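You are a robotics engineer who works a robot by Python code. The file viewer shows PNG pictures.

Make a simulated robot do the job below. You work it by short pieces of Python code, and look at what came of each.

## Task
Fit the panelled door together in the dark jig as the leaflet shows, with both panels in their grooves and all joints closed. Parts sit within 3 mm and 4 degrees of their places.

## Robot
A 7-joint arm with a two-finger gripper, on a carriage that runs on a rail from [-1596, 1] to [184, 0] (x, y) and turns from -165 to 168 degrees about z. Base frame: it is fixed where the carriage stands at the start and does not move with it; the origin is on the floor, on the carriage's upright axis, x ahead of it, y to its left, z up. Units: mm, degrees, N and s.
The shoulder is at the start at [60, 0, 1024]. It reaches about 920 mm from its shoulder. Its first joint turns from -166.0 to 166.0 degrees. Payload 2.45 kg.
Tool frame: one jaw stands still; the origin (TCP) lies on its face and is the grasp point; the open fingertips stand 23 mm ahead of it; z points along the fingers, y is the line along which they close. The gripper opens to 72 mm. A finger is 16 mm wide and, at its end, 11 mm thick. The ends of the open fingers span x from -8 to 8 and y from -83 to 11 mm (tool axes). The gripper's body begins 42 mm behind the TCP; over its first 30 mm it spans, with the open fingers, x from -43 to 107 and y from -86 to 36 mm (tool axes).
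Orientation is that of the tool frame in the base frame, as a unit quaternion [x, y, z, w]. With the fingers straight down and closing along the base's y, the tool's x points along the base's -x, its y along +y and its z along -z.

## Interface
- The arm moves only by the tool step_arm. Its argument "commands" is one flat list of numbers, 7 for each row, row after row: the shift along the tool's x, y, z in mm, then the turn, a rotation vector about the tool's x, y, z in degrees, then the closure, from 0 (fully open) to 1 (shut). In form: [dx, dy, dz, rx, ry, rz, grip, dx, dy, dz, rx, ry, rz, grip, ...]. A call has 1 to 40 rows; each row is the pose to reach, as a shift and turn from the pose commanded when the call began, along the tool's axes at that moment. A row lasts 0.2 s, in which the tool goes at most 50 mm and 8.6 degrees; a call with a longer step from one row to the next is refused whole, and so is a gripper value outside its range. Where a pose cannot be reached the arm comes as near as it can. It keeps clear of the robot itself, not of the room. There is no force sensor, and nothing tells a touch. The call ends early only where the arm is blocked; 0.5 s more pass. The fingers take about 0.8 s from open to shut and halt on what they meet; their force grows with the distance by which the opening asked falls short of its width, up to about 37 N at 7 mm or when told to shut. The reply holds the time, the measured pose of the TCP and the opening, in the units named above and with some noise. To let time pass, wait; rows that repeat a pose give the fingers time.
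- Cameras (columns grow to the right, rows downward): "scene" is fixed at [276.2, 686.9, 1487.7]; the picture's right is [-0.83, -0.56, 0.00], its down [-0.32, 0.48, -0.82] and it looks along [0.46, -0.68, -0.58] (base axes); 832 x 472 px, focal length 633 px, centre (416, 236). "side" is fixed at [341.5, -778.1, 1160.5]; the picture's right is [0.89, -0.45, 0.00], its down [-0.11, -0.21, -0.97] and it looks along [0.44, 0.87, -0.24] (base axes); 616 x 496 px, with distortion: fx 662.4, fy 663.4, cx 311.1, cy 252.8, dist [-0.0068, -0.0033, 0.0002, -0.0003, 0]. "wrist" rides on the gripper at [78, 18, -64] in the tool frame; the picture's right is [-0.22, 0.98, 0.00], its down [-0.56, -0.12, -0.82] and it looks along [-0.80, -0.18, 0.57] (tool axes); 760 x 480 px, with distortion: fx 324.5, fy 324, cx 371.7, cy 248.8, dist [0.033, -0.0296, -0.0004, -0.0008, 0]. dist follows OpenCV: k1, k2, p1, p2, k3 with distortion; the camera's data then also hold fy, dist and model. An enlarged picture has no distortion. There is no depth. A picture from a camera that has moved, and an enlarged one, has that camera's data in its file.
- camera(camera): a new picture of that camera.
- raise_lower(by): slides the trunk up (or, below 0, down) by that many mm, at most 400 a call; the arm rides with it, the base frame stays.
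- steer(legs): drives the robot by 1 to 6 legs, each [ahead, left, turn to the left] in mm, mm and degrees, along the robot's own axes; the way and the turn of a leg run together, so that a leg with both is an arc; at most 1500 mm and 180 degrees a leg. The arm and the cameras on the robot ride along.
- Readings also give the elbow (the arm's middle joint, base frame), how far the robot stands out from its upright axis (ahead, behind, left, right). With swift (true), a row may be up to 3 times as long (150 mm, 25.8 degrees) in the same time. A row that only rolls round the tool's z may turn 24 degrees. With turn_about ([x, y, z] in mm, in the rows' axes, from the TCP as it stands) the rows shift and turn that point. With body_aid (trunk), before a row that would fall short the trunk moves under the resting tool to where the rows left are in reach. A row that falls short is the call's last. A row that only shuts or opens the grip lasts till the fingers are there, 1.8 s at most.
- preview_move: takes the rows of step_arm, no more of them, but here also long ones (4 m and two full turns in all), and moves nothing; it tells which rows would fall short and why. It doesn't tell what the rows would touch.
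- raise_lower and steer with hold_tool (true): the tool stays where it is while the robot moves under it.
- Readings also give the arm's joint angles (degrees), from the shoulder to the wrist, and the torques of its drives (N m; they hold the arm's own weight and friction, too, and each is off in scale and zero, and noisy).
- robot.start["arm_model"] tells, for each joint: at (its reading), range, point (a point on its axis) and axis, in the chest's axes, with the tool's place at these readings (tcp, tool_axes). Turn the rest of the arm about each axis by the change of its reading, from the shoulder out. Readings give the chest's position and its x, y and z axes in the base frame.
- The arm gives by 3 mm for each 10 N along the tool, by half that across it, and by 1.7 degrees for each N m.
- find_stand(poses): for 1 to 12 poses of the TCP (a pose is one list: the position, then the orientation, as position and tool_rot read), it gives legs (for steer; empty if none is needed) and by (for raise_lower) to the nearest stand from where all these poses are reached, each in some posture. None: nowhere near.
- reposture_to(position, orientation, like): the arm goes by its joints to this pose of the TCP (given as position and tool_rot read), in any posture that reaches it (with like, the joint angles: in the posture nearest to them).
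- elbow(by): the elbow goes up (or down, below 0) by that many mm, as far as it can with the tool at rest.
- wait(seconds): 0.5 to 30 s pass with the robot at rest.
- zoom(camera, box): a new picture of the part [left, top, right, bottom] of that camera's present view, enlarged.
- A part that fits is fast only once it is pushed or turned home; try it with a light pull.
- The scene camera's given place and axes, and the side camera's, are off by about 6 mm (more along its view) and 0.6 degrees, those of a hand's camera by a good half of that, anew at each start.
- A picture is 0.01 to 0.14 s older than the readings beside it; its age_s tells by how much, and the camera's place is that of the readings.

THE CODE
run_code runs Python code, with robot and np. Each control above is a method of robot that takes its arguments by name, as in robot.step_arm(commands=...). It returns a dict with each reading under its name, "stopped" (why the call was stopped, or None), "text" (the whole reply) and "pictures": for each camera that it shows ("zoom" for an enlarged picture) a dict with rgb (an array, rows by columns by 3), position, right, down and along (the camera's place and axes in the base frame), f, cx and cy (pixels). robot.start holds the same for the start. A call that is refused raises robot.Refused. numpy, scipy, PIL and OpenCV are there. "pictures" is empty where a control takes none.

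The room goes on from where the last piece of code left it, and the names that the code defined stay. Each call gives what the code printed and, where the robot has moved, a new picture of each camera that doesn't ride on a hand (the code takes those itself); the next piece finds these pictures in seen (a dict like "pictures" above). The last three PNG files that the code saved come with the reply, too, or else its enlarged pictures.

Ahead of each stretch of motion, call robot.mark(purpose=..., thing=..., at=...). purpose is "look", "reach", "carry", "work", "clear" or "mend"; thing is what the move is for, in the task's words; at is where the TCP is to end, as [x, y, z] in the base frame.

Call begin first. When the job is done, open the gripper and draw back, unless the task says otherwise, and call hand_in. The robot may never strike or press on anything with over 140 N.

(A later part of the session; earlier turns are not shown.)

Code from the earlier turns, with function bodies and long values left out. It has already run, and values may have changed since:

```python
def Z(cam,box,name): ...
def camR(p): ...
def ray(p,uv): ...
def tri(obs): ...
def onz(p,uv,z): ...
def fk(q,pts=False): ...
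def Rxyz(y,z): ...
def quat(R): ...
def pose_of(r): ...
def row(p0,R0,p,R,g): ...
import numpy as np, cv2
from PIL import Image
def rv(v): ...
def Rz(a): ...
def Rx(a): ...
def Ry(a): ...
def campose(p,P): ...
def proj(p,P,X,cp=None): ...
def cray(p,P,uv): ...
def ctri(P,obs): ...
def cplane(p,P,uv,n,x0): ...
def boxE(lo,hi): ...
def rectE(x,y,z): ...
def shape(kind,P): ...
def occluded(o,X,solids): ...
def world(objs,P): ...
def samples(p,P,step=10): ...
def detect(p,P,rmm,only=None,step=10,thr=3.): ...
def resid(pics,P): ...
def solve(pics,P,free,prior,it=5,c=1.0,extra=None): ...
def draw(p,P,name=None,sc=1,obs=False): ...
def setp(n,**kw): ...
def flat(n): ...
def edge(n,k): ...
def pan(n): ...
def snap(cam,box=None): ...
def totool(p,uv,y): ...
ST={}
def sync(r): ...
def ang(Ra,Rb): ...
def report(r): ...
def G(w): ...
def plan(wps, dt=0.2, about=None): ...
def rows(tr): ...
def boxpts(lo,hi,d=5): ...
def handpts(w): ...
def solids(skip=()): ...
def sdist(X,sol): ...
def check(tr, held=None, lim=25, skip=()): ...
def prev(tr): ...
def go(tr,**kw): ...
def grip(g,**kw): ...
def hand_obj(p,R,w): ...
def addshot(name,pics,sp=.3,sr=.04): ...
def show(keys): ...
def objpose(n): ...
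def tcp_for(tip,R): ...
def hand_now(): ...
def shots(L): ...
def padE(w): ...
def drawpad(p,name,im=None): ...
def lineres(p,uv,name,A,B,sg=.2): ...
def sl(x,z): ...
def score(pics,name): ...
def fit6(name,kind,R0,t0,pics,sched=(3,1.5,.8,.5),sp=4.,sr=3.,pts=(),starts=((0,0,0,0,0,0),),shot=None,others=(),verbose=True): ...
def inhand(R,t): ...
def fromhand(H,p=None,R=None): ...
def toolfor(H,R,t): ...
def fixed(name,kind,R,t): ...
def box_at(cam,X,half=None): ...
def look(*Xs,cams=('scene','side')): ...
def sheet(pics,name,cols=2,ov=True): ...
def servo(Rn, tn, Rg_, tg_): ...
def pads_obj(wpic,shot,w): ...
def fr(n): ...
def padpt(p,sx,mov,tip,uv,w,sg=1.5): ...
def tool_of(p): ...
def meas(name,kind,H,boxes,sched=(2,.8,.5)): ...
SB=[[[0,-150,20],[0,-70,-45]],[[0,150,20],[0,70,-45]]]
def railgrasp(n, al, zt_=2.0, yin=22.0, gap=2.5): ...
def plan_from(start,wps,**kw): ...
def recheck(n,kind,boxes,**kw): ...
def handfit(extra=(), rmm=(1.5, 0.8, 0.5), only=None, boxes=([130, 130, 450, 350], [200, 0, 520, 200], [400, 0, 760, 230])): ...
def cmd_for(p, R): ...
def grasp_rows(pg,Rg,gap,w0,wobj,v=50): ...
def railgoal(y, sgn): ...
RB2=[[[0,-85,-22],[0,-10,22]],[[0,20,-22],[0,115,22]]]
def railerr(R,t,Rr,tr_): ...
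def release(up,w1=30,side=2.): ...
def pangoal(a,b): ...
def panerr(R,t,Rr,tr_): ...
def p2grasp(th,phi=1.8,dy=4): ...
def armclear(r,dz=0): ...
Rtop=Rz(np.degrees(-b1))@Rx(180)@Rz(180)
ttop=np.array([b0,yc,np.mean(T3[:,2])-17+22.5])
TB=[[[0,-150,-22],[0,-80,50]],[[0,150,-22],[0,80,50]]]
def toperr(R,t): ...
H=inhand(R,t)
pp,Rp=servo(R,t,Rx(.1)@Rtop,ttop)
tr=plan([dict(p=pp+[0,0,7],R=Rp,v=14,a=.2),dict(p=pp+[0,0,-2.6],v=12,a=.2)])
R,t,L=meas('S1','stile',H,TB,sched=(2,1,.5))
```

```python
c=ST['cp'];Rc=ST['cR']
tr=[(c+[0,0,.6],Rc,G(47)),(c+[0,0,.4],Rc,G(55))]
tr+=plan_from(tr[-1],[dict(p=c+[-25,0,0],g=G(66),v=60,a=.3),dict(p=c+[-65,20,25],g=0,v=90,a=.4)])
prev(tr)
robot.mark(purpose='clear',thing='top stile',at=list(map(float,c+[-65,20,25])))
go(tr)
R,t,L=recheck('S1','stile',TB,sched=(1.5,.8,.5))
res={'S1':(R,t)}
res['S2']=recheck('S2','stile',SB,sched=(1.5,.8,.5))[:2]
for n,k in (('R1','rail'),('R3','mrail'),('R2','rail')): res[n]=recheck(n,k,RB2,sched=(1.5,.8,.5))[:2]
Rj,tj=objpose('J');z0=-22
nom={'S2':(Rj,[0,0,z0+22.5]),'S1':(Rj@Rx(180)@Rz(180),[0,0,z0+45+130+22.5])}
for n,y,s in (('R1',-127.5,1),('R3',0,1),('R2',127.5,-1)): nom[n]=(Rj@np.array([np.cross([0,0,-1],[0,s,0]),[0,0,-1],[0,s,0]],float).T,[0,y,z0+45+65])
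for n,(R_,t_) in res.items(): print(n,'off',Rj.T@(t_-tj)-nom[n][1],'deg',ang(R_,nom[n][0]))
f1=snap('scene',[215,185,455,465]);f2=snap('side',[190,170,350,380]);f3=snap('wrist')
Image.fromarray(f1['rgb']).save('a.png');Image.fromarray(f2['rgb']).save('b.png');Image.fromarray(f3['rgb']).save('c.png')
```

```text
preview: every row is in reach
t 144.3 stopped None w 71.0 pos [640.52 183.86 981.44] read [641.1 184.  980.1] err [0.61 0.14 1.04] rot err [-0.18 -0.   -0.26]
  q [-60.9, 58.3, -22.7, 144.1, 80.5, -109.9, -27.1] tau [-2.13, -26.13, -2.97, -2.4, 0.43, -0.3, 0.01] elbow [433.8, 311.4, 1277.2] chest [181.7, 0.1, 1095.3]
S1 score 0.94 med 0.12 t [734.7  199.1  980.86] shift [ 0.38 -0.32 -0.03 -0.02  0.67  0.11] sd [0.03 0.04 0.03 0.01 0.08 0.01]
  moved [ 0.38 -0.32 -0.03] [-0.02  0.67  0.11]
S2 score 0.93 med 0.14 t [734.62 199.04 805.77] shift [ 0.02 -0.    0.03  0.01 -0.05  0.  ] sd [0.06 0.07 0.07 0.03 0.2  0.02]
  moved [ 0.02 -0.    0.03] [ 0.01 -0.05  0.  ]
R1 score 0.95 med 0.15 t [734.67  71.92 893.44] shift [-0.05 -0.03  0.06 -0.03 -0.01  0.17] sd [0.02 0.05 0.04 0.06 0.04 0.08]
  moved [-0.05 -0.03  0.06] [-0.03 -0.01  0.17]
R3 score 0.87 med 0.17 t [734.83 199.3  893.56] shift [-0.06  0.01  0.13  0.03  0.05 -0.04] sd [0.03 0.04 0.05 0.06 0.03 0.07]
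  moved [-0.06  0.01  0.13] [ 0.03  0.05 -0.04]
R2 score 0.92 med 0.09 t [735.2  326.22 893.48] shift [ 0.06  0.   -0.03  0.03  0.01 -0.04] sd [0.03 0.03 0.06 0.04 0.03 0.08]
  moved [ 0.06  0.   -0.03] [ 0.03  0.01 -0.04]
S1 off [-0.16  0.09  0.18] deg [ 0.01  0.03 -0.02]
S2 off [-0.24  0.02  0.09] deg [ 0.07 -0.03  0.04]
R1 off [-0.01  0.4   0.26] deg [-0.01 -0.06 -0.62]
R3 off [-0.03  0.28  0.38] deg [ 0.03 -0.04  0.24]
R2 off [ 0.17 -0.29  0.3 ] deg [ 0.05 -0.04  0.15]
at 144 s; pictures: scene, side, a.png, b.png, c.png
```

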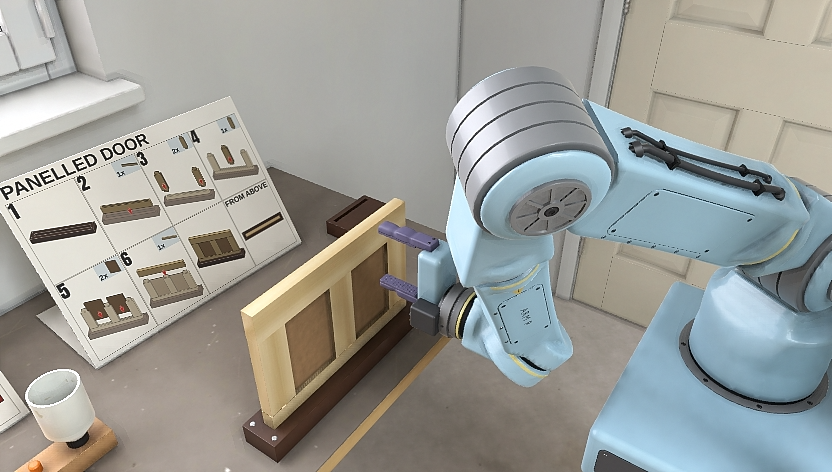

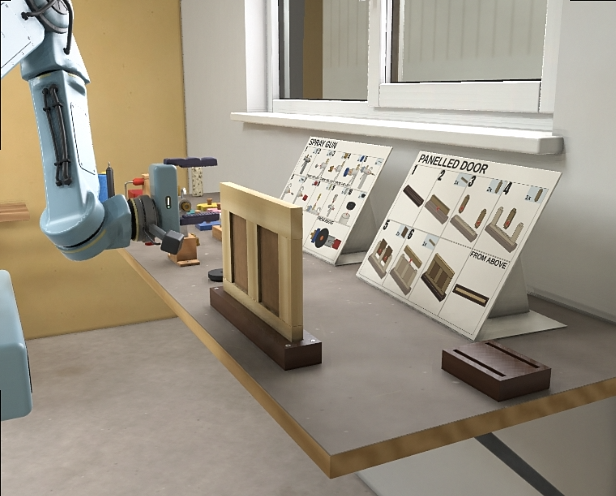

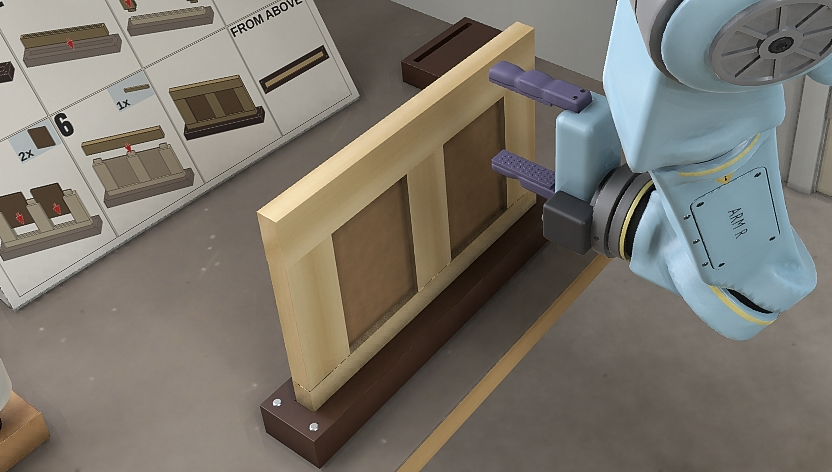

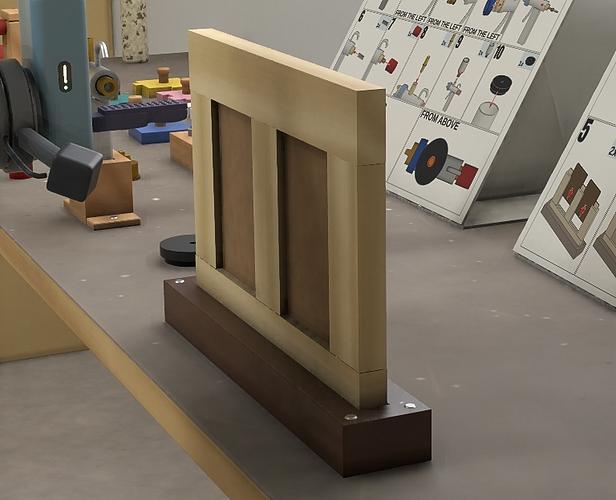

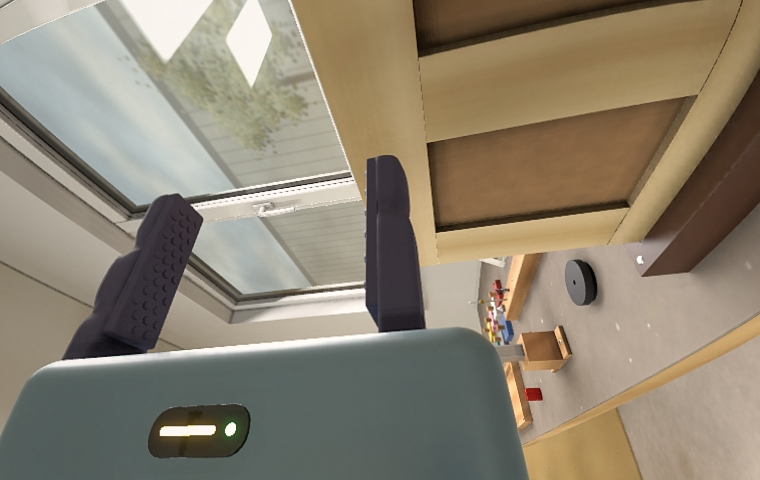

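Request:
hand_in()

```text
Handed in.
```

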